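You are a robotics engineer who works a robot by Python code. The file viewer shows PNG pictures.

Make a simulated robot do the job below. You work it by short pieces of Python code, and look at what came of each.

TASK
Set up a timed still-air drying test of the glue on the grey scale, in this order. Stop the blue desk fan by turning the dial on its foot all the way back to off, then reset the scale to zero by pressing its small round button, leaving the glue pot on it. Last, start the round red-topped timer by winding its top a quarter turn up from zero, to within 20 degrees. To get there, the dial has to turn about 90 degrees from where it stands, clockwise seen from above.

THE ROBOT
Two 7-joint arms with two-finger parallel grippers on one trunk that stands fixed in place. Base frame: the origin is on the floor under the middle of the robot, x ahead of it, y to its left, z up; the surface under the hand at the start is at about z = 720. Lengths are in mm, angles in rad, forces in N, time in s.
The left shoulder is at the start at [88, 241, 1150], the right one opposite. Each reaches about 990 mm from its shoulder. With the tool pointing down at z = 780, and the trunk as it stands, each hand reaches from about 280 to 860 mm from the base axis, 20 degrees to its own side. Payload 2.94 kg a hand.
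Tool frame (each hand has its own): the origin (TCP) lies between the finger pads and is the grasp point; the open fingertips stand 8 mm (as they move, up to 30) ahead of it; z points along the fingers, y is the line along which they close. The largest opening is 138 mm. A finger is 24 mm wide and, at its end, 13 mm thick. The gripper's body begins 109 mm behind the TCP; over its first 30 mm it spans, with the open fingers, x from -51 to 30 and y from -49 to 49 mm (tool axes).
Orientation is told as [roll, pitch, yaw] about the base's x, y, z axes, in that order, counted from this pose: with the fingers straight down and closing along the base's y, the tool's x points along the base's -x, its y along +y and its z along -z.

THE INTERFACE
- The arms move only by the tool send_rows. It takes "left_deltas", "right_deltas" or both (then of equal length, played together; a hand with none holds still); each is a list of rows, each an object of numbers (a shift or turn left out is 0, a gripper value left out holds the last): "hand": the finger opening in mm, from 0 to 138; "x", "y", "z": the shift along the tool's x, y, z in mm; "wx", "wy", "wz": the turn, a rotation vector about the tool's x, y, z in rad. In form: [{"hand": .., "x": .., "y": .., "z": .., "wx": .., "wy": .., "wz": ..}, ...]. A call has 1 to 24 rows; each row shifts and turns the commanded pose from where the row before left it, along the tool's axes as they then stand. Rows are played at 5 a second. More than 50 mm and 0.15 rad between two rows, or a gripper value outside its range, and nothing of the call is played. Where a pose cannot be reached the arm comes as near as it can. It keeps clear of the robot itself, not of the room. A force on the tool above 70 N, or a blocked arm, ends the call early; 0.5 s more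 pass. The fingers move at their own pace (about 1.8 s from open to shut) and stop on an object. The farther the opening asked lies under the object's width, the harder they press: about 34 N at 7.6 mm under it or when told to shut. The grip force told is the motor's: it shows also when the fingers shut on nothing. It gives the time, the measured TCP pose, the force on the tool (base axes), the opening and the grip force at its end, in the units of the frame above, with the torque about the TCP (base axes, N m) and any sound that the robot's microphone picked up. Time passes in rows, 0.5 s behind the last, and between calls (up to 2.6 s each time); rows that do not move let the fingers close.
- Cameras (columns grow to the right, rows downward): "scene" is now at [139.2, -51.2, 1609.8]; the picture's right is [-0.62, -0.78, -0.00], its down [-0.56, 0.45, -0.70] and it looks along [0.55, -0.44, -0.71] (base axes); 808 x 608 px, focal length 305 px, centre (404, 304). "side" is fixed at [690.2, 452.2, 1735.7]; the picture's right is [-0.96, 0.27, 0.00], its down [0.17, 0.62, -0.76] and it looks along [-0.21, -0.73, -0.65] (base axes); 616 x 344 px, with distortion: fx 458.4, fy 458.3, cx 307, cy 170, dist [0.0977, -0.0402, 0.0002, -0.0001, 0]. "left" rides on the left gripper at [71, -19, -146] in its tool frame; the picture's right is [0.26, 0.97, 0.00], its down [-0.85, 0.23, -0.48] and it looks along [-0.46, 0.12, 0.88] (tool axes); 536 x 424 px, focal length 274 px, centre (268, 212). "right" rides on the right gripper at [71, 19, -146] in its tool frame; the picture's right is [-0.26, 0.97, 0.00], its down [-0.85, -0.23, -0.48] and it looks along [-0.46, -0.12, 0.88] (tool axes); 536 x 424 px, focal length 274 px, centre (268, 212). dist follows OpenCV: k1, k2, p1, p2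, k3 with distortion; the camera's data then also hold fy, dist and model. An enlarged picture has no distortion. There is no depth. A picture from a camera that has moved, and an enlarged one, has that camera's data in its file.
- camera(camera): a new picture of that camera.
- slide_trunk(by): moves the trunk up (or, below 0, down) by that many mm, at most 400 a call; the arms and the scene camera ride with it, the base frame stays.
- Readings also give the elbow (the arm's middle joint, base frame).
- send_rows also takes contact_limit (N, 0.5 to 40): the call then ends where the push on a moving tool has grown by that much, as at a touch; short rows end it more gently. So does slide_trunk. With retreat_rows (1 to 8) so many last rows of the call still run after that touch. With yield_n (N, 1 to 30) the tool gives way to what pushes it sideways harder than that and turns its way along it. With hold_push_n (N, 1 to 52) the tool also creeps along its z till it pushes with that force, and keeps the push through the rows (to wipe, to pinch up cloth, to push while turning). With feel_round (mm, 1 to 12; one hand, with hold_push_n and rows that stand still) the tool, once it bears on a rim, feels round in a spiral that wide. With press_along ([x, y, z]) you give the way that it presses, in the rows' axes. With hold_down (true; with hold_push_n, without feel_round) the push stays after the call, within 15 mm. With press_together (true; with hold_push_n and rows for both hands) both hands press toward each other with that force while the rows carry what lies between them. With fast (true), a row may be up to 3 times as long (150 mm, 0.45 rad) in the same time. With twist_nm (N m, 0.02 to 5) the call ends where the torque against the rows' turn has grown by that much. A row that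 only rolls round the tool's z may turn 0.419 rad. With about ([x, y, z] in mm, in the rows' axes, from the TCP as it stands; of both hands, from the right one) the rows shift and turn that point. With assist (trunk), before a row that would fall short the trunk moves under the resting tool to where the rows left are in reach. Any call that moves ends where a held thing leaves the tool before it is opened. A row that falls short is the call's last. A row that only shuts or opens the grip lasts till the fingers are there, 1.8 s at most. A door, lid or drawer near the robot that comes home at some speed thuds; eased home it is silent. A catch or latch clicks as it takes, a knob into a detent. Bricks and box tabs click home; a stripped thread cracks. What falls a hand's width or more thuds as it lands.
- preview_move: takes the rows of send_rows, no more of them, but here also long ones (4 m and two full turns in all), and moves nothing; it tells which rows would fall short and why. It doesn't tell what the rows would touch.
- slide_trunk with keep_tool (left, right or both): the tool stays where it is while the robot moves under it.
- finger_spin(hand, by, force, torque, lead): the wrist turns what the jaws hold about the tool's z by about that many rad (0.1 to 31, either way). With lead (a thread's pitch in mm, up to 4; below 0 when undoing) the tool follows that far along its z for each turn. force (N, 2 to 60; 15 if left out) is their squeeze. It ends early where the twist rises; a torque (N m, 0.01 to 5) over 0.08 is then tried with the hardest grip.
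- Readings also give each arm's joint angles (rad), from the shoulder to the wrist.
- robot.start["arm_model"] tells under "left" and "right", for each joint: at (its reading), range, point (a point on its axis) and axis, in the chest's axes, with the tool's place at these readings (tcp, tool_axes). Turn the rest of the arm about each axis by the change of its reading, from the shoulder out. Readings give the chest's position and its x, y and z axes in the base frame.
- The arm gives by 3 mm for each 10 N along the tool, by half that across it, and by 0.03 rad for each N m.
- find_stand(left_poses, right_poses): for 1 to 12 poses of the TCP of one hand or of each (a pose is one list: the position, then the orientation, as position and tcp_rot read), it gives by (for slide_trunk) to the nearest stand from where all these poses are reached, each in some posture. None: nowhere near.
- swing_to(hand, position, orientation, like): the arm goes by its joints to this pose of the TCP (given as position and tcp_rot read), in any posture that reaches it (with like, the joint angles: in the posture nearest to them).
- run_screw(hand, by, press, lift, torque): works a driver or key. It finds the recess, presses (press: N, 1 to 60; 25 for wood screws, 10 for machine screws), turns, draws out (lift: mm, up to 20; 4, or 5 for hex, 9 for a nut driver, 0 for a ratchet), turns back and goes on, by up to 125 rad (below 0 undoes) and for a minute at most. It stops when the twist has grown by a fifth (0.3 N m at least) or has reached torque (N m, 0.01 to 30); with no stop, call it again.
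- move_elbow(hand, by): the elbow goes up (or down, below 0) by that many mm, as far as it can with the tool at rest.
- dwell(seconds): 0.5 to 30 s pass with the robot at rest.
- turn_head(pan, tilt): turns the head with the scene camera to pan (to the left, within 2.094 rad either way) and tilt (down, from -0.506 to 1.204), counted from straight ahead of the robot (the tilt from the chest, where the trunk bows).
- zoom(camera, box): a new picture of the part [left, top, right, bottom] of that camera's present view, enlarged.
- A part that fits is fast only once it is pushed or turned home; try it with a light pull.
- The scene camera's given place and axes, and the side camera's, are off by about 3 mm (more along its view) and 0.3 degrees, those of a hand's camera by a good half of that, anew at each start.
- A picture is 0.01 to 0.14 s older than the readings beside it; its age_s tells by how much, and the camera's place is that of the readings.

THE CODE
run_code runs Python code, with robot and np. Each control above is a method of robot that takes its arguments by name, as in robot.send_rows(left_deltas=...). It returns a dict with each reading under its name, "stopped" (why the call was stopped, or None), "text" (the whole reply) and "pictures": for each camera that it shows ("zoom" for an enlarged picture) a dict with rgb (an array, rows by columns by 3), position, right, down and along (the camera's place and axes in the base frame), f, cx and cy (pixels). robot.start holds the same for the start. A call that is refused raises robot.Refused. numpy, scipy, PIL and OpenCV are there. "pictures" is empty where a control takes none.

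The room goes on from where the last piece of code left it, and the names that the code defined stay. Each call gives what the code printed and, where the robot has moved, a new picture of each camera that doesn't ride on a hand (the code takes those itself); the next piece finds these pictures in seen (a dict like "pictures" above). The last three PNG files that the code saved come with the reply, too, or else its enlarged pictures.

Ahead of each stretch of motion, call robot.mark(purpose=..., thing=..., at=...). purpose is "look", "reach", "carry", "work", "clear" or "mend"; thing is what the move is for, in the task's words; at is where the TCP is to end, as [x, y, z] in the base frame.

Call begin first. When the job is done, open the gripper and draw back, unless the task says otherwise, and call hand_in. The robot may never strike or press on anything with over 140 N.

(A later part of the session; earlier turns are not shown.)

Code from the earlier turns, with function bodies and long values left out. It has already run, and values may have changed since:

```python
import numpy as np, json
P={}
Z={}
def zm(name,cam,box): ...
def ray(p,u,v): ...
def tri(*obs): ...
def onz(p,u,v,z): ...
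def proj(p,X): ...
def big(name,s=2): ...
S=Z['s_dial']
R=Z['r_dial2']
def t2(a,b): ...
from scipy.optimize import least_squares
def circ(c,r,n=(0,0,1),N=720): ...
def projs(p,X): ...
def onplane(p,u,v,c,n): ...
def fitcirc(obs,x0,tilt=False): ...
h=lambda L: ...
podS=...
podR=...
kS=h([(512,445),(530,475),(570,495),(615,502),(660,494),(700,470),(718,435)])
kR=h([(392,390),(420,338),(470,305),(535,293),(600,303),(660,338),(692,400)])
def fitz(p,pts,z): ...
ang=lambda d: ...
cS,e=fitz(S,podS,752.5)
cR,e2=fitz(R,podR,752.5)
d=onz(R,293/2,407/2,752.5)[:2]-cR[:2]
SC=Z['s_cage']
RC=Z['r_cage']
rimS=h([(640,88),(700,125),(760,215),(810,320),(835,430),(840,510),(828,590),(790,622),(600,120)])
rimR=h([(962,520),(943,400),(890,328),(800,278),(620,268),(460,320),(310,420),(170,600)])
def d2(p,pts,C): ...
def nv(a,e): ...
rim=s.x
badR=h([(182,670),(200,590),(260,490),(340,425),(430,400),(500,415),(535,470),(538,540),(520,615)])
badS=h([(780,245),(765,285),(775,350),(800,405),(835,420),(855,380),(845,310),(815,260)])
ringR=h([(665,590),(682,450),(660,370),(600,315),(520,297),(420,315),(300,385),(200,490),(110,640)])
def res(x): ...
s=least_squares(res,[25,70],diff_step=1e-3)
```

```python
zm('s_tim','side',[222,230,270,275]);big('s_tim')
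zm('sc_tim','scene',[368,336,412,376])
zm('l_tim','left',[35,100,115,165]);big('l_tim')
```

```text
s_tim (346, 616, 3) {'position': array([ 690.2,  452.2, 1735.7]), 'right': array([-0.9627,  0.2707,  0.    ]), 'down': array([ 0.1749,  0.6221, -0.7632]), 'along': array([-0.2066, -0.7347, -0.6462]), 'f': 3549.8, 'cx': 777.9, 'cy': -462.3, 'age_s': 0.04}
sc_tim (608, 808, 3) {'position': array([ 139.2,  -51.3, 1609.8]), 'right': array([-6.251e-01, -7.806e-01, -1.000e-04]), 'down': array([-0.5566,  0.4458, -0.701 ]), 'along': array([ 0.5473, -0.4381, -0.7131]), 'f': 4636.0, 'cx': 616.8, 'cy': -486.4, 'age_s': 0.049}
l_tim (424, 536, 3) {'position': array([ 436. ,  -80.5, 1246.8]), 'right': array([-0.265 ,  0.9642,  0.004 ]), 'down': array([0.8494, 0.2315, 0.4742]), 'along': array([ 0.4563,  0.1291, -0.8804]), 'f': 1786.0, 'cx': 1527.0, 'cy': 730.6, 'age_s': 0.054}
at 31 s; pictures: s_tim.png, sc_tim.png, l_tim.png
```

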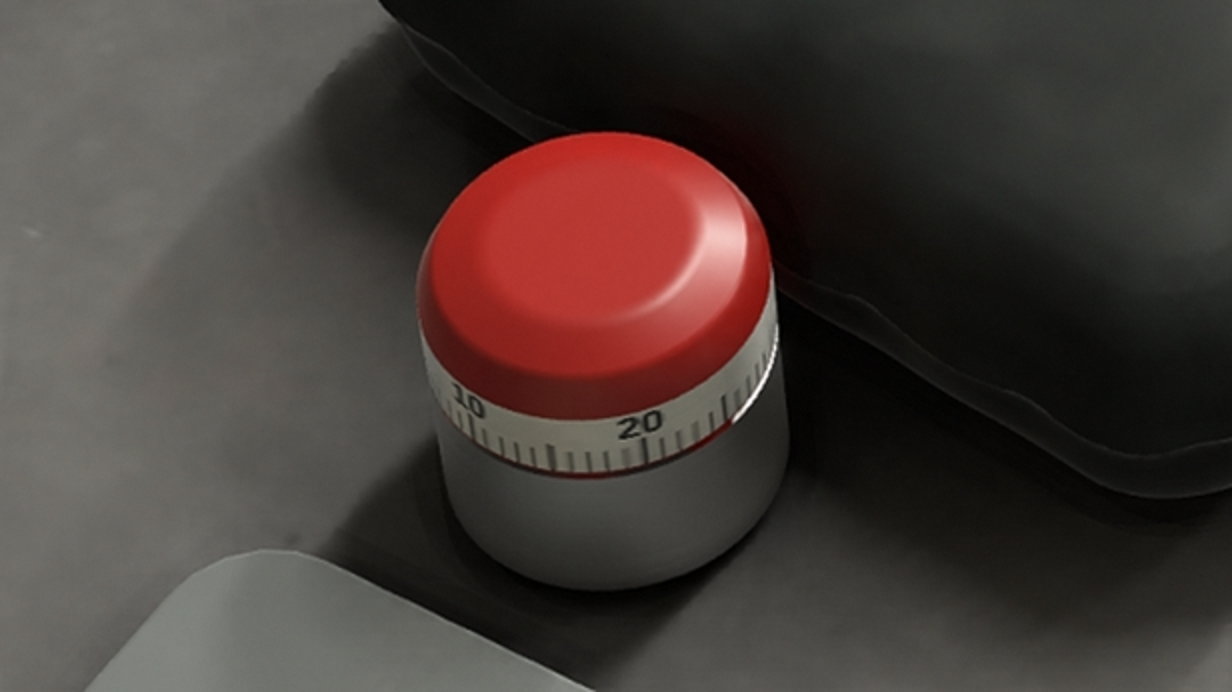

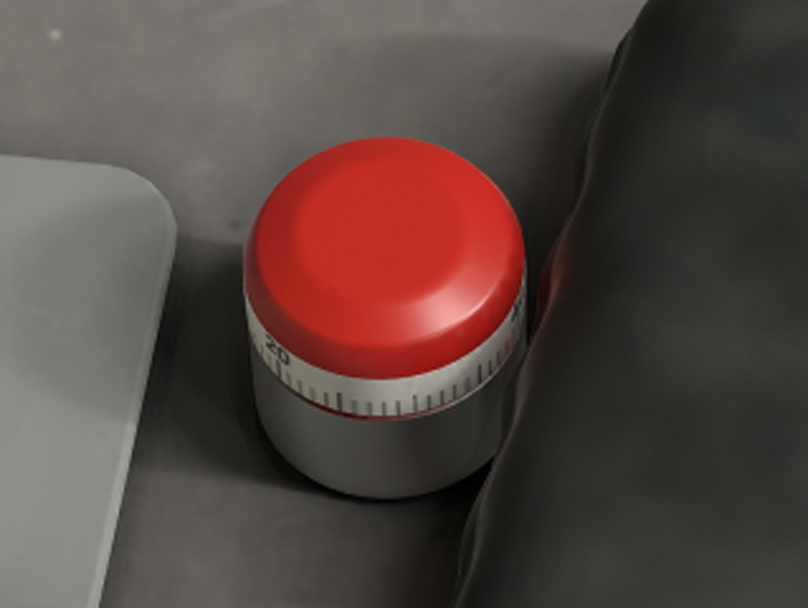

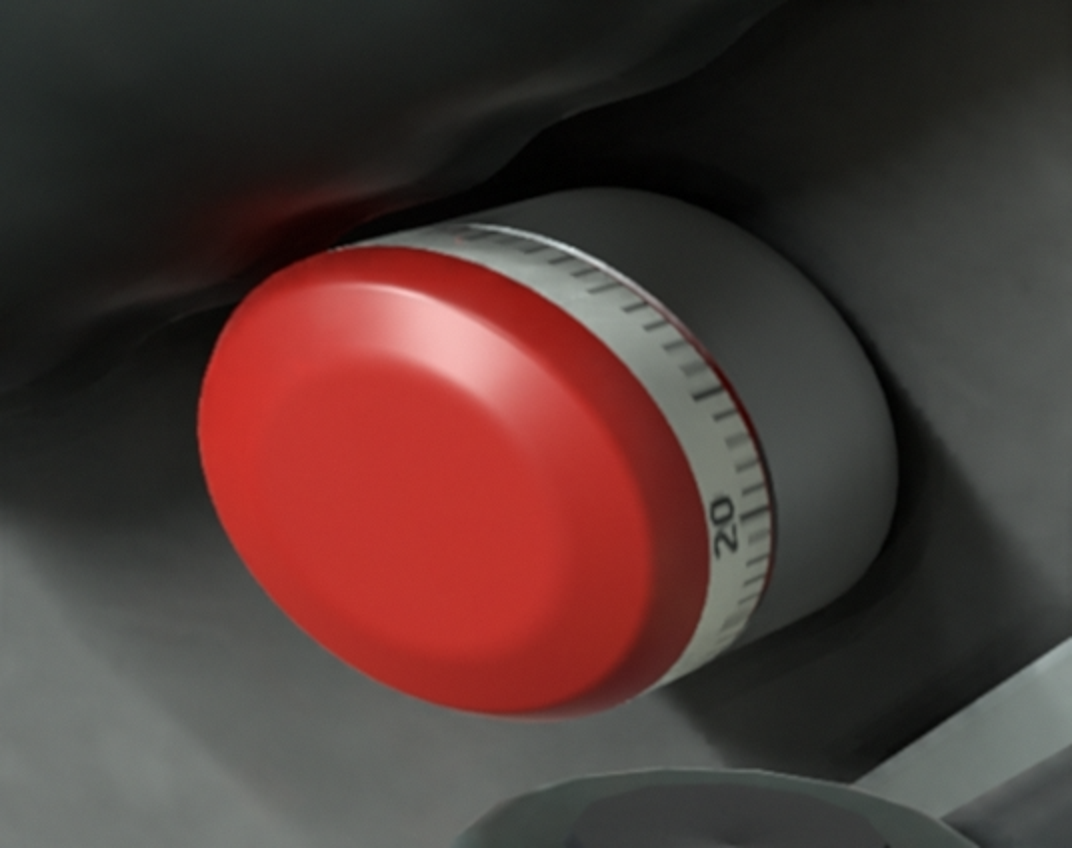

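```python
zm('s_btn','side',[200,270,300,335]);big('s_btn')
zm('sc_btn','scene',[318,345,378,410])
zm('l_btn','left',[130,105,230,210]);big('l_btn')
```

```text
s_btn (346, 616, 3) {'position': array([ 690.2,  452.2, 1735.7]), 'right': array([-0.9627,  0.2707,  0.    ]), 'down': array([ 0.1749,  0.6221, -0.7632]), 'along': array([-0.2066, -0.7347, -0.6462]), 'f': 2480.8, 'cx': 613.3, 'cy': -536.1, 'age_s': 0.039}
sc_btn (608, 808, 3) {'position': array([ 139.2,  -51.3, 1609.8]), 'right': array([-6.251e-01, -7.806e-01, -1.000e-04]), 'down': array([-0.5566,  0.4458, -0.701 ]), 'along': array([ 0.5473, -0.4381, -0.7131]), 'f': 2853.0, 'cx': 927.8, 'cy': -383.5, 'age_s': 0.038}
l_btn (424, 536, 3) {'position': array([ 436. ,  -80.5, 1246.8]), 'right': array([-0.265 ,  0.9642,  0.004 ]), 'down': array([0.8494, 0.2315, 0.4742]), 'along': array([ 0.4563,  0.129 , -0.8804]), 'f': 1105.6, 'cx': 623.4, 'cy': 432.1, 'age_s': 0.029}
at 35 s; pictures: s_btn.png, sc_btn.png, l_btn.png
```

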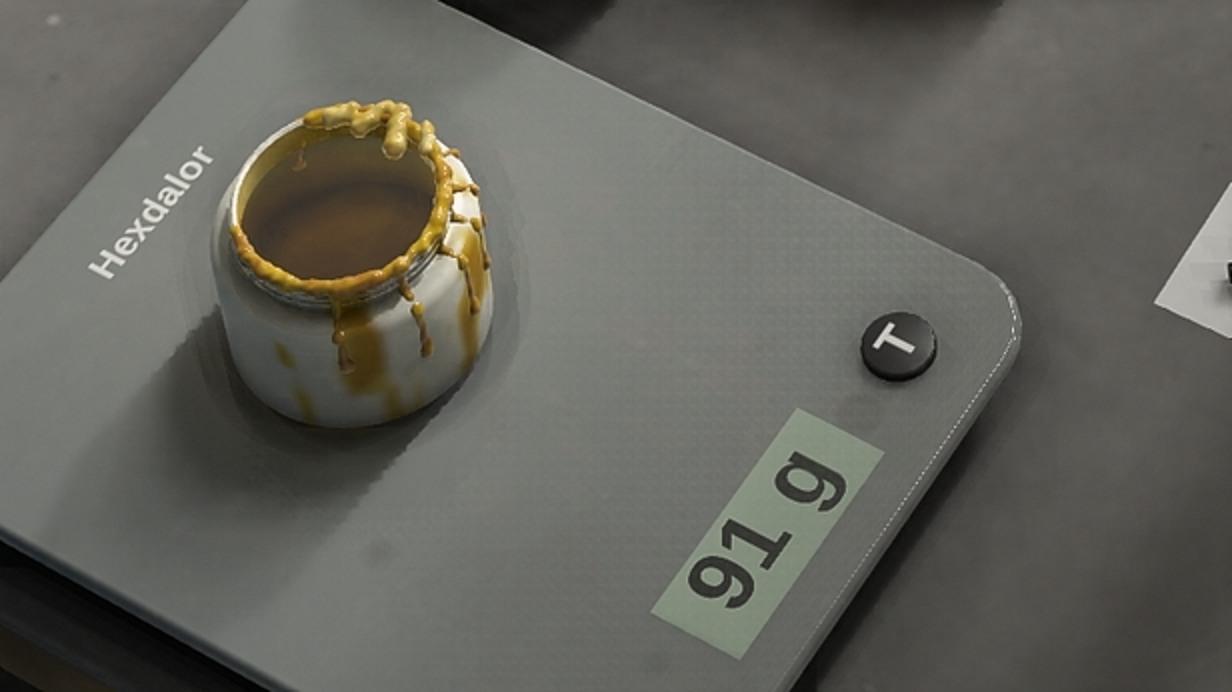

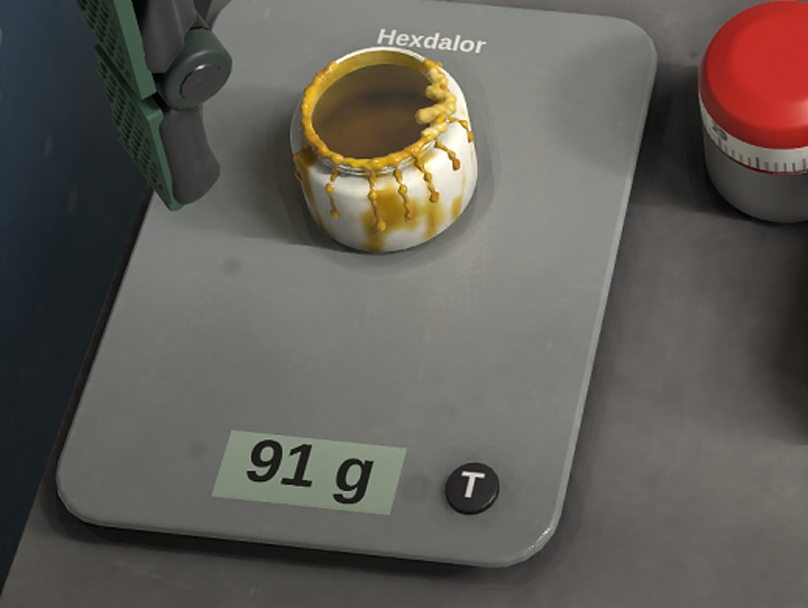

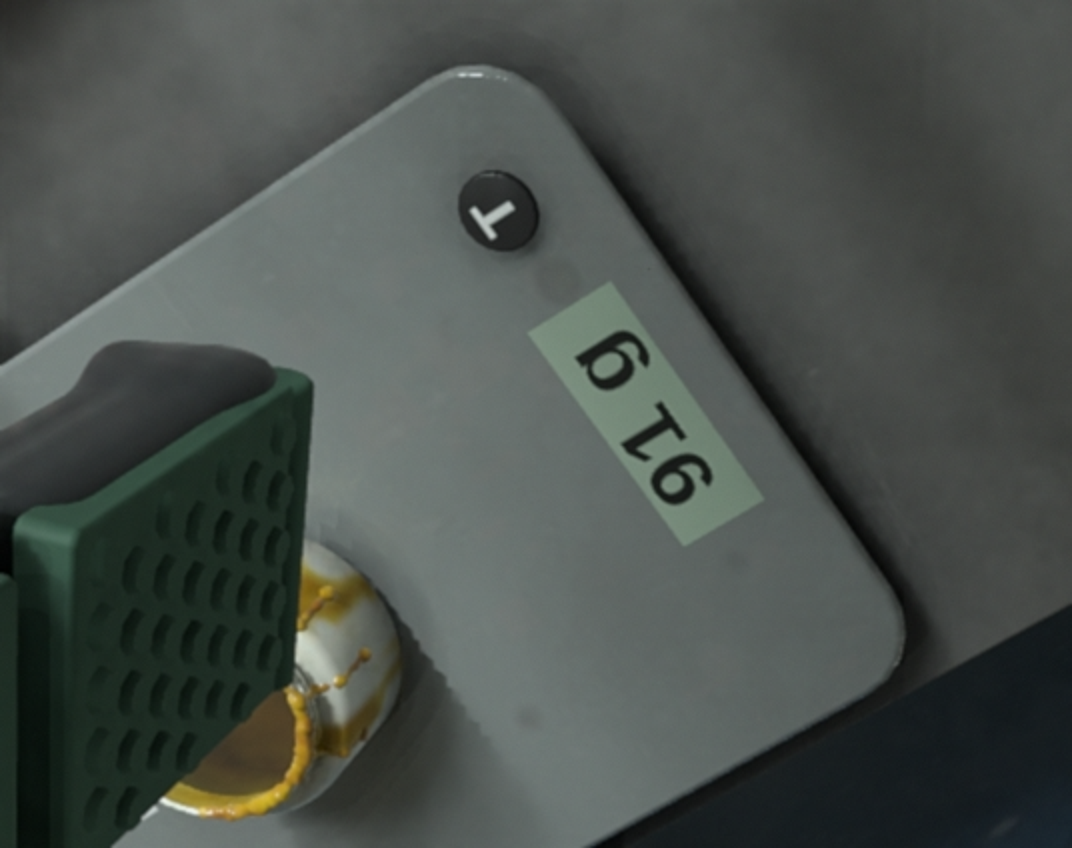

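```python
sb,cb,lb=Z['s_btn'],Z['sc_btn'],Z['l_btn']
print('button',tri((sb,899/2,342/2),(cb,472,486),(lb,496/2,212/2)))
print('disp c1',tri((sb,797/2,408/2),(cb,406,448),(lb,528/2,333/2)))
print('disp c2',tri((sb,885/2,452/2),(cb,391,515),(lb,612/2,282/2)))
print('disp c3',tri((sb,741/2,659/2),(cb,212,496),(lb,764/2,499/2)))
print('pot rim',tri((sb,340/2,200/2),(cb,376,108)))
st,ct,lt=Z['s_tim'],Z['sc_tim'],Z['l_tim']
print('timer top',tri((st,592/2,240/2),(ct,383,228),(lt,410/2,510/2)))
print('20 tick bottom',tri((st,645/2,465/2),(ct,279,384),(lt,770/2,512/2)))
seamS=h([(445,415),(480,450),(530,471),(585,477),(650,467),(700,447),(745,412),(772,370)])
seamC=[(255,360),(280,388),(320,411),(370,420),(420,417),(470,397),(505,370)]
seamL=h([(480,227),(560,246),(640,297),(710,363),(755,440),(775,520),(768,590),(745,635)])
print('seam',fitcirc([(st,seamS),(ct,seamC),(lt,seamL)],[640,-300,750,29]))
redS=h([(425,340),(460,385),(520,413),(580,420),(650,408),(720,372),(765,315)])
redC=[(250,305),(280,345),(330,372),(385,380),(440,370),(490,338),(520,295)]
redL=h([(380,246),(470,262),(560,312),(640,385),(690,470),(710,560),(698,640),(660,688)])
print('red lower edge',fitcirc([(st,redS),(ct,redC),(lt,redL)],[640,-300,760,29]))
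botS=h([(455,515),(490,558),(550,585),(610,591),(680,577),(740,538),(782,478)])
botC=[(260,420),(290,468),(340,494),(390,499),(440,492),(480,470)]
botL=h([(600,188),(680,205),(770,260),(850,340),(895,440),(890,530),(850,590)])
print('bottom',fitcirc([(st,botS),(ct,botC),(lt,botL)],[640,-300,722,29]))
sc0=robot.start['pictures']['scene']
for n,q in dict(wallL=(345,291),wallM=(480,300),wallR=(700,318),wallRR=(790,326),corner=(270,513),edge=(600,563)).items():print(n,onz(sc0,*q,720))
```

```text
button (array([ 584. , -214.2,  739.7]), [2.9, 4.6, 1.7])
disp c1 (array([ 610.4, -204.7,  737.7]), [2.9, 4.7, 1.8])
disp c2 (array([ 593.4, -188.1,  737.3]), [2.8, 4.9, 2.1])
disp c3 (array([ 635.4, -145.7,  738. ]), [2.9, 4.8, 1.9])
pot rim (array([ 703.6, -257. ,  783.2]), [3.4, 3.4])
timer top (array([ 633.4, -380.4,  780.6]), [3.4, 4.6, 1.3])
20 tick bottom (array([ 631.3, -349.5,  754.3]), [2.6, 3.4, 0.9])
seam (array([-1.12375231e+06,  1.62874064e+06,  8.56060000e+02,  1.97937648e+06]), np.float64(9.73))
red lower edge (array([-5.0754432e+05,  7.2738692e+05,  8.5646000e+02,  8.8755463e+05]), np.float64(11.57))
bottom (array([-2.33871153e+06,  3.32410614e+06,  9.83460000e+02,  4.06488139e+06]), np.float64(9.1))
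wallL [1040.5 -449.7  720. ]
wallM [ 643.5 -858.1  720. ]
wallR [   38.2 -1454.1   720. ]
wallRR [ -191.2 -1675.    720. ]
corner [467.6 105.7 720. ]
edge [ -83.1 -432.9  720. ]
at 35 s; pictures: none, as the robot has not moved
```

```python
for nm,(a,b,c),z in [('seam',(seamS,seamC,seamL),752),('red',(redS,redC,redL),764),('bot',(botS,botC,botL),722)]:
    print(nm,fitcirc([(st,a),(ct,b),(lt,c)],[633,-380,z,30]))
    for p,pts in [(st,a),(ct,b),(lt,c)]:
        Q=np.array([onz(p,u,v,z)[:2] for u,v in pts]);s=least_squares(lambda x:np.linalg.norm(Q-x[:2],axis=1)-x[2],[633,-380,30]);print('   ',s.x.round(1),np.std(s.fun).round(2))
from scipy.spatial.transform import Rotation as Rot
R0=np.diag([-1.,1,-1])
def rpy2R(r): return Rot.from_euler('xyz',r).as_matrix()@R0
def R2rpy(R): return Rot.from_matrix(R@R0.T).as_euler('xyz')
AM=robot.start['arm_model']
chest={'p':np.array(robot.start['chest position']),'R':np.array(robot.start['chest axes']).T}
def fk(side,q,ch=None):
    ch=ch or chest;m=AM[side];Rr=np.eye(3);t=np.zeros(3);pts=[]
    for i in range(7):
        p=np.array(m['point'][i]);a=np.array(m['axis'][i]);a=a/np.linalg.norm(a)
        pts.append(Rr@p+t)
        Ri=Rot.from_rotvec(a*(q[i]-m['at'][i])).as_matrix()
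        t=t+Rr@(p-Ri@p);Rr=Rr@Ri
    P=Rr@np.array(m['tcp'])+t;T=Rr@np.array(m['tool_axes']).T
    return ch['R']@P+ch['p'],ch['R']@T,np.array([ch['R']@x+ch['p'] for x in pts])
for s_ in ['left','right']:
    p,R_,pts=fk(s_,robot.start[s_+'_joint angles']);print(p.round(1),R2rpy(R_).round(3));print(pts.round(0))
r=robot.preview_move(right_deltas=[{'z':1}]);print(r)
```

```text
seam (array([ 634.23, -379.87,  751.56,   30.04]), np.float64(2.39))
    [ 631.8 -379.2   31.6] 0.12
    [ 639.6 -386.1   33.5] 0.15
    [ 634.6 -380.9   31.9] 0.15
red (array([ 634.47, -380.59,  766.71,   30.22]), np.float64(2.45))
    [ 631.6 -382.2   31.8] 0.14
    [ 639.9 -386.4   31.4] 0.11
    [ 636.2 -383.2   32.2] 0.13
bot (array([ 634.5 , -379.68,  719.92,   29.57]), np.float64(2.4))
    [ 632.4 -377.1   30.7] 0.13
    [ 636.9 -384.    31. ] 0.25
    [ 634.2 -379.9   31.5] 0.38
[ 506.8  -61.2 1095.6] [0.    0.001 0.002]
[[  64.  174. 1126.]
 [  88.  240. 1149.]
 [ 197.  258. 1169.]
 [ 454.  271. 1229.]
 [ 471.  167. 1274.]
 [ 507.  -61. 1353.]
 [ 507.  -61. 1298.]]
[  63.7 -689.8 1123.6] [ 0.    -0.     0.001]
[[  64. -175. 1126.]
 [  84. -239. 1158.]
 [ 158. -289. 1226.]
 [ 310. -431. 1389.]
 [ 228. -511. 1399.]
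 [  64. -690. 1381.]
 [  64. -690. 1326.]]
{'stopped': None, 'text': 'every row is in reach', 'every row is in reach': '', 'pictures': {}}
at 37 s; pictures: scene, side
```

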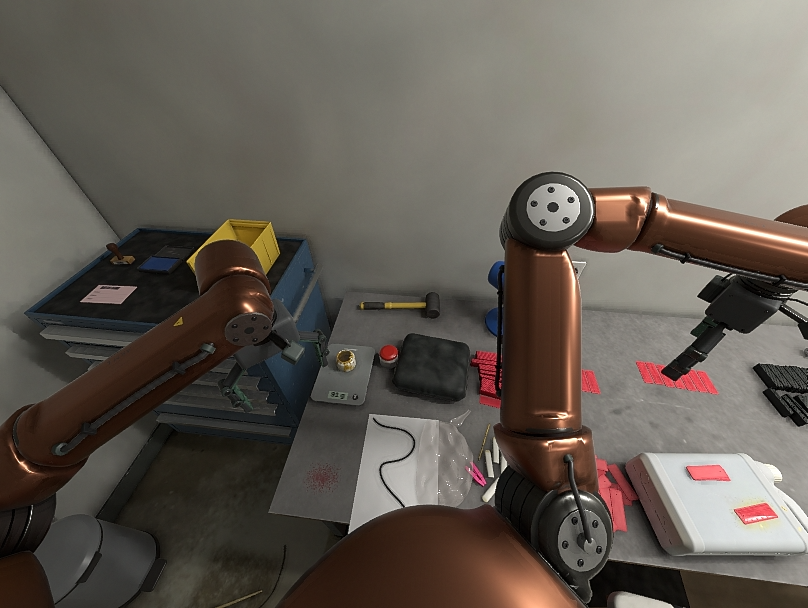

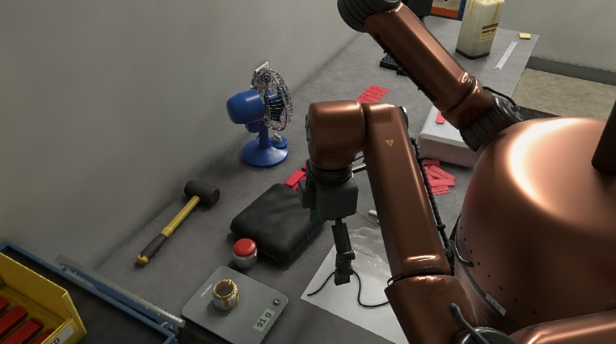

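```python
r0=P['right']
for n,q,z in [('stack a',(545,460),750),('stack b',(612,500),750),('stack c',(668,533),750),('stack d',(605,370),730),('flat',(475,420),722),('flat2',(385,365),722),('canister',(520,100),760),('case',(686,550),760)]:
    x=onz(r0,q[0]/2,q[1]/2,z);d=x[:2]-[436,-849.5];print(n,x,ang(d),np.linalg.norm(d).round())
K=np.array([436.,-849.5])
def toolR(az,el,camdown=True):
    az,el=np.radians(az),np.radians(el)
    z=-np.array([np.cos(az)*np.cos(el),np.sin(az)*np.cos(el),np.sin(el)])
    up=np.array([0,0,1.])-z*z[2];up/=np.linalg.norm(up)
    x=-up if camdown else up
    return np.stack([x,np.cross(z,x),z],1)
def fanpose(az,el,fwd=2,zc=756,tip=29,K=K,camdown=True):
    R_=toolR(az,el,camdown);f=R_[:,2].copy();f[2]=0;f/=np.linalg.norm(f)
    corner=np.array([*K,zc])+f*fwd
    dn=R_[:,0] if camdown else -R_[:,0]
    return corner-dn*12-R_[:,2]*tip,R_
def boxpts(x,y,z,s=5):
    g=[np.linspace(a,b,max(2,int(abs(b-a)/s)+1)) for a,b in(x,y,z)]
    return np.stack(np.meshgrid(*g),-1).reshape(-1,3)
def grip_pts(op):
    h_=op/2
    D={'tips':np.vstack([boxpts((-12,12),(s*h_,s*(h_+14)),(0,30),3) for s in(1,-1)]),
       'fing':np.vstack([boxpts((-17,17),(s*h_,s*(h_+26)),(-109,3)) for s in(1,-1)]),
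       'body':np.vstack([boxpts((-51,32),(-50,50),(-185,-109)),boxpts((-72,-45),(-30,30),(-185,-130))]),
       'cam':boxpts((50,98),(-5,43),(-185,-138)),
       'wrist':boxpts((-55,55),(-55,55),(-310,-185),10)}
    return D
ncage=nv(np.radians(-165.3),0);Cc=np.array([447.5,-845.2,928.7])
prof=np.array([(-45,0),(-45,60),(-25,98),(0,107),(20,101),(38,70),(45,40),(45,0)],float)
def segd(Q,poly):
    out=np.full(len(Q),1e9)
    for a,b in zip(poly[:-1],poly[1:]):
        t=np.clip((Q-a)@(b-a)/((b-a)@(b-a)),0,1);out=np.minimum(out,np.linalg.norm(Q-a-np.outer(t,b-a),axis=1))
    return out
def dcage(X):
    d=X-Cc;a=d@ncage;r=np.linalg.norm(d-np.outer(a,ncage),axis=1)
    ins=r<np.interp(a,prof[1:-1,0],prof[1:-1,1],left=0,right=0)
    return (segd(np.stack([a,r],1),prof)*np.where(ins,-1,1)).min()
def dstem(X):
    r=np.linalg.norm(X[:,:2]-[485.5,-836.4],axis=1)
    return (r-np.interp(X[:,2],[745,752,760,770,790,830],[40,28,22,19.5,17.5,16.5])).min()
for el in (22,26,30,35,40):
  for az in (145,150,155,195,235,240):
    p,R_=fanpose(az,el);G={k:v@R_.T+p for k,v in grip_pts(42).items()}
    print(el,az,'cage',{k:round(dcage(v)) for k,v in G.items()},'stem',round(dstem(G['tips']),1),'zmin',{k:round(v[:,2].min()) for k,v in G.items() if k in('fing','cam','body')})
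```

```text
stack a [ 316.4 -748.2  750. ] 139.7 157.0
stack b [ 391. -686.  750.] 105.4 170.0
stack c [ 457.8 -629.7  750. ] 84.3 221.0
stack d [ 235.2 -659.8  730. ] 136.6 276.0
flat [ 260.3 -815.9  722. ] 169.2 179.0
flat2 [ 170.3 -889.1  722. ] -171.5 269.0
canister [ -28.  -678.8  760. ] 159.8 494.0
case [ 481.1 -613.2  760. ] 79.2 241.0
22 145 cage {'tips': 35, 'fing': 29, 'body': 32, 'cam': 130, 'wrist': 90} stem 2.8 zmin {'fing': 761, 'body': 789, 'cam': 739}
22 150 cage {'tips': 36, 'fing': 30, 'body': 37, 'cam': 133, 'wrist': 96} stem 5.7 zmin {'fing': 761, 'body': 789, 'cam': 739}
22 155 cage {'tips': 36, 'fing': 31, 'body': 43, 'cam': 137, 'wrist': 103} stem 8.7 zmin {'fing': 761, 'body': 789, 'cam': 739}
22 195 cage {'tips': 41, 'fing': 35, 'body': 73, 'cam': 160, 'wrist': 138} stem 25.8 zmin {'fing': 761, 'body': 789, 'cam': 739}
22 235 cage {'tips': 37, 'fing': 32, 'body': 44, 'cam': 143, 'wrist': 104} stem 8.5 zmin {'fing': 761, 'body': 789, 'cam': 739}
22 240 cage {'tips': 36, 'fing': 31, 'body': 38, 'cam': 139, 'wrist': 97} stem 5.5 zmin {'fing': 761, 'body': 789, 'cam': 739}
26 145 cage {'tips': 34, 'fing': 26, 'body': 22, 'cam': 121, 'wrist': 79} stem 1.3 zmin {'fing': 763, 'body': 799, 'cam': 752}
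26 150 cage {'tips': 34, 'fing': 27, 'body': 28, 'cam': 125, 'wrist': 85} stem 4.1 zmin {'fing': 763, 'body': 799, 'cam': 752}
26 155 cage {'tips': 35, 'fing': 27, 'body': 34, 'cam': 129, 'wrist': 92} stem 7.2 zmin {'fing': 763, 'body': 799, 'cam': 752}
26 195 cage {'tips': 39, 'fing': 33, 'body': 64, 'cam': 153, 'wrist': 128} stem 24.4 zmin {'fing': 763, 'body': 799, 'cam': 752}
26 235 cage {'tips': 35, 'fing': 28, 'body': 34, 'cam': 136, 'wrist': 93} stem 7.0 zmin {'fing': 763, 'body': 799, 'cam': 752}
26 240 cage {'tips': 34, 'fing': 27, 'body': 28, 'cam': 132, 'wrist': 86} stem 3.9 zmin {'fing': 763, 'body': 799, 'cam': 752}
30 145 cage {'tips': 32, 'fing': 21, 'body': 12, 'cam': 112, 'wrist': 67} stem -0.2 zmin {'fing': 765, 'body': 808, 'cam': 765}
30 150 cage {'tips': 33, 'fing': 22, 'body': 19, 'cam': 116, 'wrist': 74} stem 2.6 zmin {'fing': 765, 'body': 808, 'cam': 765}
30 155 cage {'tips': 33, 'fing': 23, 'body': 25, 'cam': 120, 'wrist': 81} stem 5.6 zmin {'fing': 765, 'body': 808, 'cam': 765}
30 195 cage {'tips': 37, 'fing': 30, 'body': 54, 'cam': 145, 'wrist': 117} stem 23.0 zmin {'fing': 765, 'body': 808, 'cam': 765}
30 235 cage {'tips': 33, 'fing': 24, 'body': 25, 'cam': 129, 'wrist': 81} stem 5.4 zmin {'fing': 765, 'body': 808, 'cam': 765}
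30 240 cage {'tips': 33, 'fing': 23, 'body': 19, 'cam': 124, 'wrist': 74} stem 2.4 zmin {'fing': 765, 'body': 808, 'cam': 765}
35 145 cage {'tips': 31, 'fing': 14, 'body': 1, 'cam': 101, 'wrist': 52} stem -2.0 zmin {'fing': 767, 'body': 819, 'cam': 781}
35 150 cage {'tips': 31, 'fing': 15, 'body': 7, 'cam': 105, 'wrist': 59} stem 0.8 zmin {'fing': 767, 'body': 819, 'cam': 781}
35 155 cage {'tips': 31, 'fing': 17, 'body': 12, 'cam': 110, 'wrist': 66} stem 3.8 zmin {'fing': 767, 'body': 819, 'cam': 781}
35 195 cage {'tips': 35, 'fing': 26, 'body': 42, 'cam': 136, 'wrist': 102} stem 21.4 zmin {'fing': 767, 'body': 819, 'cam': 781}
35 235 cage {'tips': 32, 'fing': 18, 'body': 13, 'cam': 119, 'wrist': 66} stem 3.6 zmin {'fing': 767, 'body': 819, 'cam': 781}
35 240 cage {'tips': 31, 'fing': 16, 'body': 7, 'cam': 114, 'wrist': 59} stem 0.6 zmin {'fing': 767, 'body': 819, 'cam': 781}
40 145 cage {'tips': 30, 'fing': 6, 'body': -11, 'cam': 89, 'wrist': 37} stem -3.7 zmin {'fing': 769, 'body': 829, 'cam': 797}
40 150 cage {'tips': 30, 'fing': 8, 'body': -6, 'cam': 94, 'wrist': 44} stem -1.0 zmin {'fing': 769, 'body': 829, 'cam': 797}
40 155 cage {'tips': 30, 'fing': 10, 'body': 0, 'cam': 99, 'wrist': 51} stem 2.0 zmin {'fing': 769, 'body': 829, 'cam': 797}
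40 195 cage {'tips': 34, 'fing': 21, 'body': 30, 'cam': 127, 'wrist': 86} stem 19.9 zmin {'fing': 769, 'body': 829, 'cam': 797}
40 235 cage {'tips': 30, 'fing': 11, 'body': 0, 'cam': 109, 'wrist': 51} stem 1.9 zmin {'fing': 769, 'body': 829, 'cam': 797}
40 240 cage {'tips': 30, 'fing': 9, 'body': -5, 'cam': 104, 'wrist': 44} stem -1.2 zmin {'fing': 769, 'body': 829, 'cam': 797}
at 37 s; pictures: none, as the robot has not moved
```

```python
def pose6(p,R_): return [float(x) for x in p]+[float(x) for x in R2rpy(R_)]
for cd in (True,False):
    poses=[pose6(*fanpose(az,30,camdown=cd)) for az in (155,175,195,215,235,242)]
    print(cd,robot.find_stand(right_poses=poses)['text'])
def ik(side,p,R_,q0,ch=None,w=0.02):
    lo,hi=np.array(AM[side]['range']).T;q0=np.clip(np.array(q0,float),lo+1e-3,hi-1e-3)
    def res(q):
        P_,T,_=fk(side,q,ch);return np.r_[(P_-p)/100,Rot.from_matrix(T@R_.T).as_rotvec()*3,w*(q-q0)]
    s=least_squares(res,q0,bounds=(lo,hi));P_,T,pts=fk(side,s.x,ch)
    return s.x,np.linalg.norm(P_-p),Rot.from_matrix(T@R_.T).magnitude(),pts
from scipy.spatial.transform import Slerp
q=np.array(robot.start['right_joint angles']);pA=np.array(robot.start['right_position']);RA=rpy2R(robot.start['right_tcp_rot'])
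pB,RB=fanpose(155,30);sl=Slerp([0,1],Rot.from_matrix([RA,RB]))
for t in np.linspace(.1,1,10):
    q,e,a,pts=ik('right',pA+(pB-RB[:,2]*100-pA)*t,sl(t).as_matrix(),q);print(round(t,1),q.round(2),round(e,1),round(a,3),pts[3].round(),pts[5].round())
for az in range(155,246,10):
    q,e,a,pts=ik('right',*fanpose(az,30),q);print(az,q.round(2),round(e,1),round(a,3),pts[3].round(),pts[5].round())
zm('r_st','right',[260,175,385,275]);big('r_st')
zm('sc_st','scene',[455,340,520,415])
zm('s_st','side',[270,150,330,205]);big('s_st')
```

```text
True by: None
False by: None
0.1 [2.31 0.99 1.31 1.99 1.   1.47 0.6 ] 0.0 0.0 [ 307. -434. 1390.] [  65. -695. 1353.]
0.2 [2.33 1.01 1.4  2.03 1.12 1.43 0.62] 0.0 0.0 [ 302. -438. 1391.] [  67. -699. 1320.]
0.3 [2.35 1.03 1.5  2.06 1.24 1.37 0.63] 0.0 0.0 [ 295. -445. 1391.] [  70. -703. 1283.]
0.4 [2.38 1.07 1.61 2.09 1.37 1.32 0.62] 0.0 0.0 [ 286. -455. 1390.] [  74. -705. 1243.]
0.5 [2.4  1.11 1.72 2.11 1.52 1.26 0.59] 0.0 0.0 [ 274. -469. 1387.] [  80. -707. 1201.]
0.6 [2.42 1.18 1.85 2.11 1.67 1.2  0.53] 0.0 0.0 [ 260. -486. 1380.] [  88. -709. 1157.]
0.7 [2.43 1.26 1.98 2.09 1.82 1.15 0.46] 0.0 0.0 [ 243. -507. 1368.] [  97. -710. 1110.]
0.8 [2.43 1.36 2.12 2.05 1.96 1.11 0.37] 0.0 0.0 [ 223. -530. 1350.] [ 109. -710. 1062.]
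0.9 [2.43 1.49 2.28 1.99 2.07 1.07 0.26] 0.0 0.0 [ 196. -556. 1326.] [ 123. -711. 1011.]
1.0 [2.44 1.65 2.44 1.9  2.15 1.   0.12] 0.0 0.0 [ 158. -582. 1293.] [ 140. -712.  959.]
155 [ 2.76  1.98  2.57  1.61  2.15  0.53 -0.14] 0.0 0.0 [  85. -610. 1211.] [ 219. -748.  909.]
165 [2.76 2.03 2.5  1.49 1.65 0.58 0.22] 0.0 0.0 [  74. -612. 1194.] [ 204. -787.  909.]
175 [2.87 2.11 2.36 1.27 1.18 0.7  0.56] 0.0 0.0 [  66. -612. 1164.] [ 197. -829.  909.]
185 [2.97 2.27 2.37 0.92 0.69 0.89 0.88] 0.1 0.0 [  59. -608. 1108.] [ 197. -870.  910.]
195 [2.97 2.37 2.57 0.73 0.32 1.04 1.01] 17.5 0.045 [  54. -601. 1075.] [ 195. -886.  918.]
205 [2.97 2.36 2.57 0.7  0.25 1.14 0.97] 40.0 0.108 [  55. -602. 1080.] [ 195. -892.  931.]
215 [2.97 2.34 2.57 0.69 0.18 1.23 0.92] 62.2 0.173 [  57. -603. 1086.] [ 198. -895.  943.]
225 [2.97 2.32 2.57 0.68 0.11 1.3  0.86] 84.0 0.237 [  59. -605. 1094.] [ 203. -898.  957.]
235 [2.97 2.29 2.57 0.68 0.04 1.37 0.8 ] 105.1 0.3 [  62. -607. 1103.] [ 211. -898.  970.]
245 [ 2.97  2.26  2.57  0.69 -0.04  1.42  0.72] 125.5 0.36 [  65. -609. 1113.] [ 221. -897.  984.]
r_st (424, 536, 3) {'position': array([  -5.7, -671.7, 1275.8]), 'right': array([2.617e-01, 9.652e-01, 5.000e-04]), 'down': array([ 0.8487, -0.2303,  0.476 ]), 'along': array([ 0.4595, -0.1241, -0.8794]), 'f': 1160.9, 'cx': 36.9, 'cy': 156.9, 'age_s': 0.048}
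sc_st (608, 808, 3) {'position': array([ 139.2,  -51.3, 1609.8]), 'right': array([-6.251e-01, -7.806e-01, -1.000e-04]), 'down': array([-0.5566,  0.4458, -0.701 ]), 'along': array([ 0.5473, -0.4381, -0.7131]), 'f': 2472.6, 'cx': -272.9, 'cy': -291.8, 'age_s': 0.035}
s_st (346, 616, 3) {'position': array([ 690.2,  452.2, 1735.7]), 'right': array([-0.9627,  0.2707,  0.    ]), 'down': array([ 0.1749,  0.6221, -0.7632]), 'along': array([-0.2066, -0.7347, -0.6462]), 'f': 2890.7, 'cx': 351.9, 'cy': 126.1, 'age_s': 0.033}
at 44 s; pictures: scene, side, r_st.png, sc_st.png, s_st.png
```

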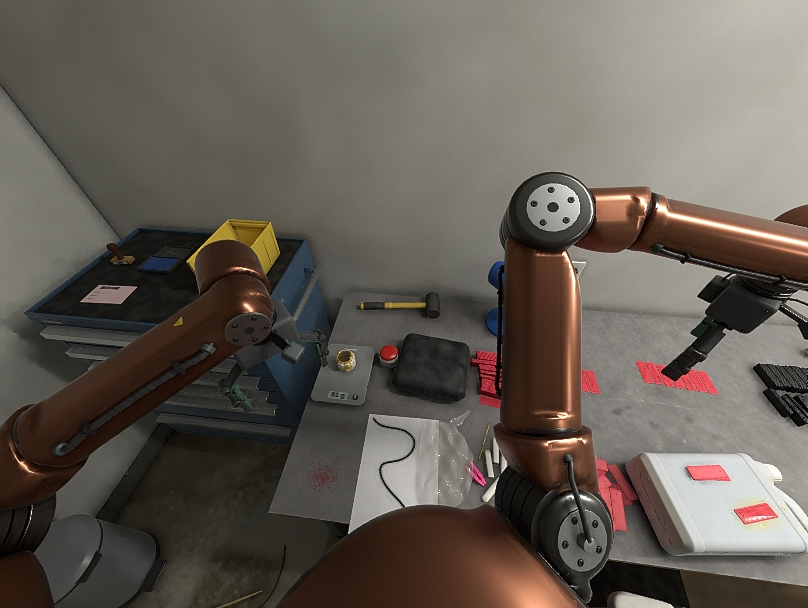

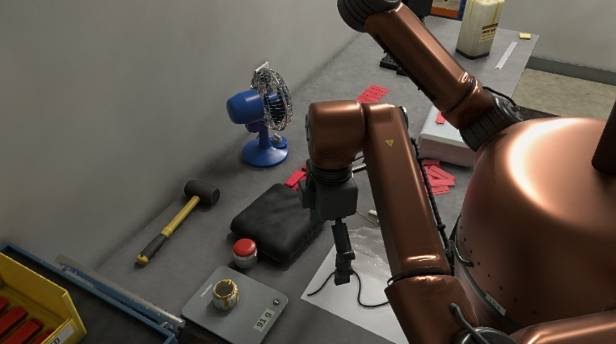

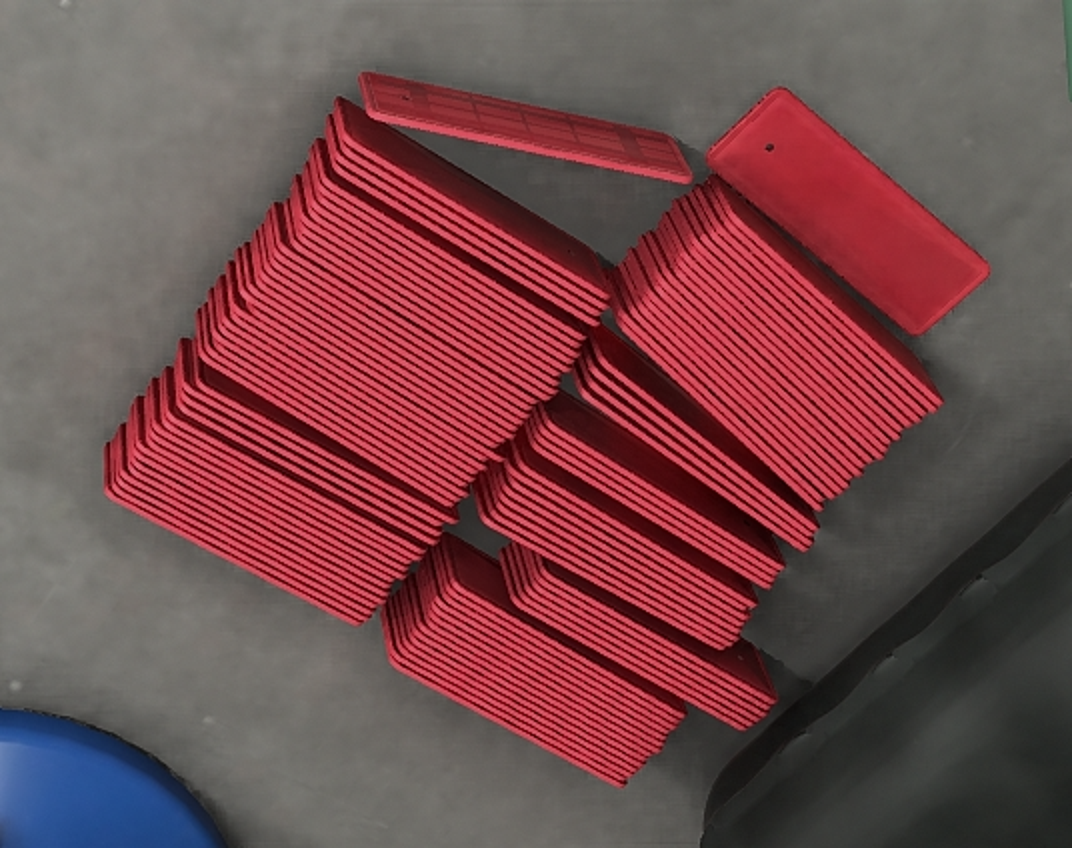

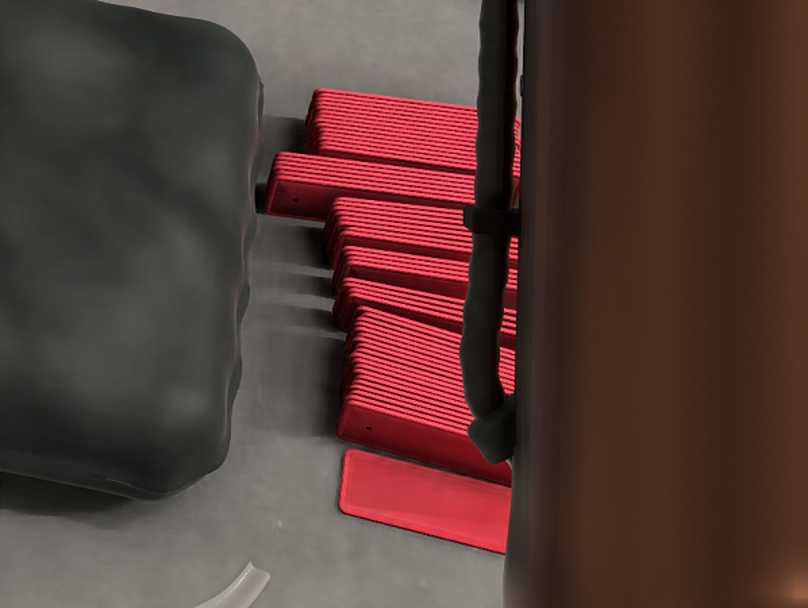

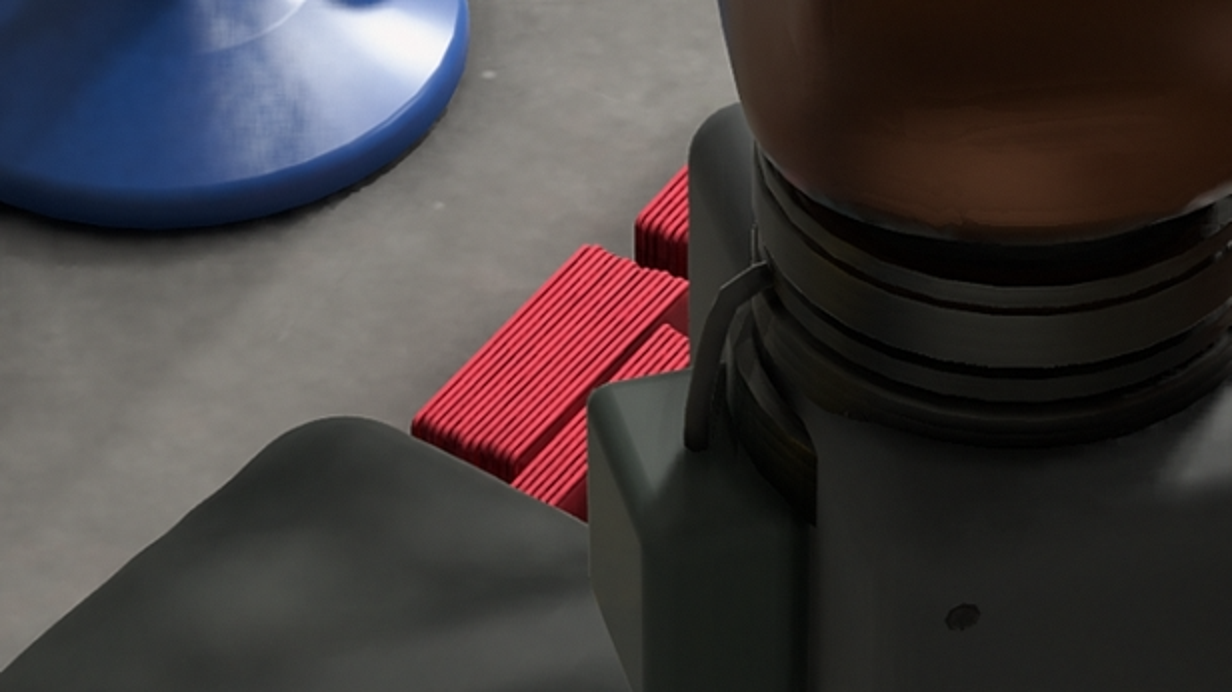

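```python
for el in (30,35):
  for hi in (180,185,190,195,200,205,210,215,220):
    poses=[pose6(*fanpose(az,el)) for az in (152,(152+hi)/2,hi)]
    print(el,hi,robot.find_stand(right_poses=poses)['text'])
```

```text
30 180 by: -200.0
30 185 by: -200.0
30 190 by: -200.0
30 195 by: -200.0
30 200 by: -200.0
30 205 by: None
30 210 by: None
30 215 by: None
30 220 by: None
35 180 by: -200.0
35 185 by: -200.0
35 190 by: -200.0
35 195 by: -200.0
35 200 by: -200.0
35 205 by: None
35 210 by: None
35 215 by: None
35 220 by: None
at 54 s; pictures: scene, side
```

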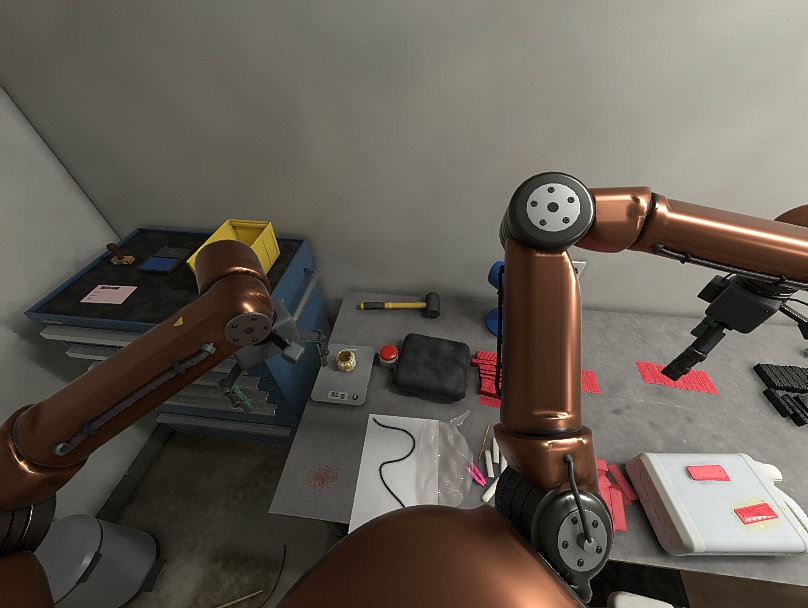

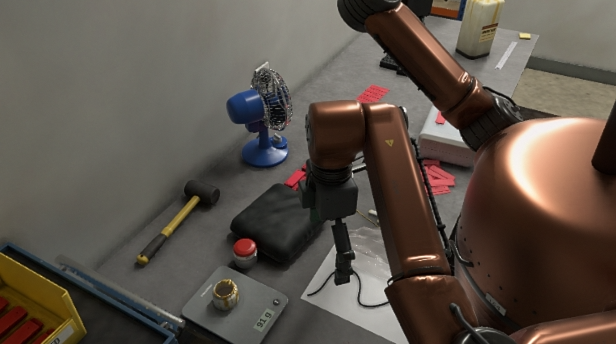

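```python
zm('s_tr','side',[400,90,616,344]);big('s_tr')
zm('sc_cab','scene',[10,190,340,440])
zm('s_cab','side',[0,220,220,344]);big('s_cab')
```

```text
s_tr (346, 616, 3) {'position': array([ 690.2,  452.2, 1735.7]), 'right': array([-0.9627,  0.2707,  0.    ]), 'down': array([ 0.1749,  0.6221, -0.7632]), 'along': array([-0.2066, -0.7347, -0.6462]), 'f': 633.5, 'cx': 189.6, 'cy': 109.8, 'age_s': 0.038}
sc_cab (608, 808, 3) {'position': array([ 139.2,  -51.3, 1609.8]), 'right': array([-6.251e-01, -7.806e-01, -1.000e-04]), 'down': array([-0.5566,  0.4458, -0.701 ]), 'along': array([ 0.5473, -0.4381, -0.7131]), 'f': 741.8, 'cx': 960.9, 'cy': 277.2, 'age_s': 0.024}
s_cab (346, 616, 3) {'position': array([ 690.2,  452.2, 1735.7]), 'right': array([-0.9627,  0.2707,  0.    ]), 'down': array([ 0.1749,  0.6221, -0.7632]), 'along': array([-0.2066, -0.7347, -0.6462]), 'f': 1291.4, 'cx': 846.4, 'cy': -136.1, 'age_s': 0.039}
at 58 s; pictures: s_tr.png, sc_cab.png, s_cab.png
```

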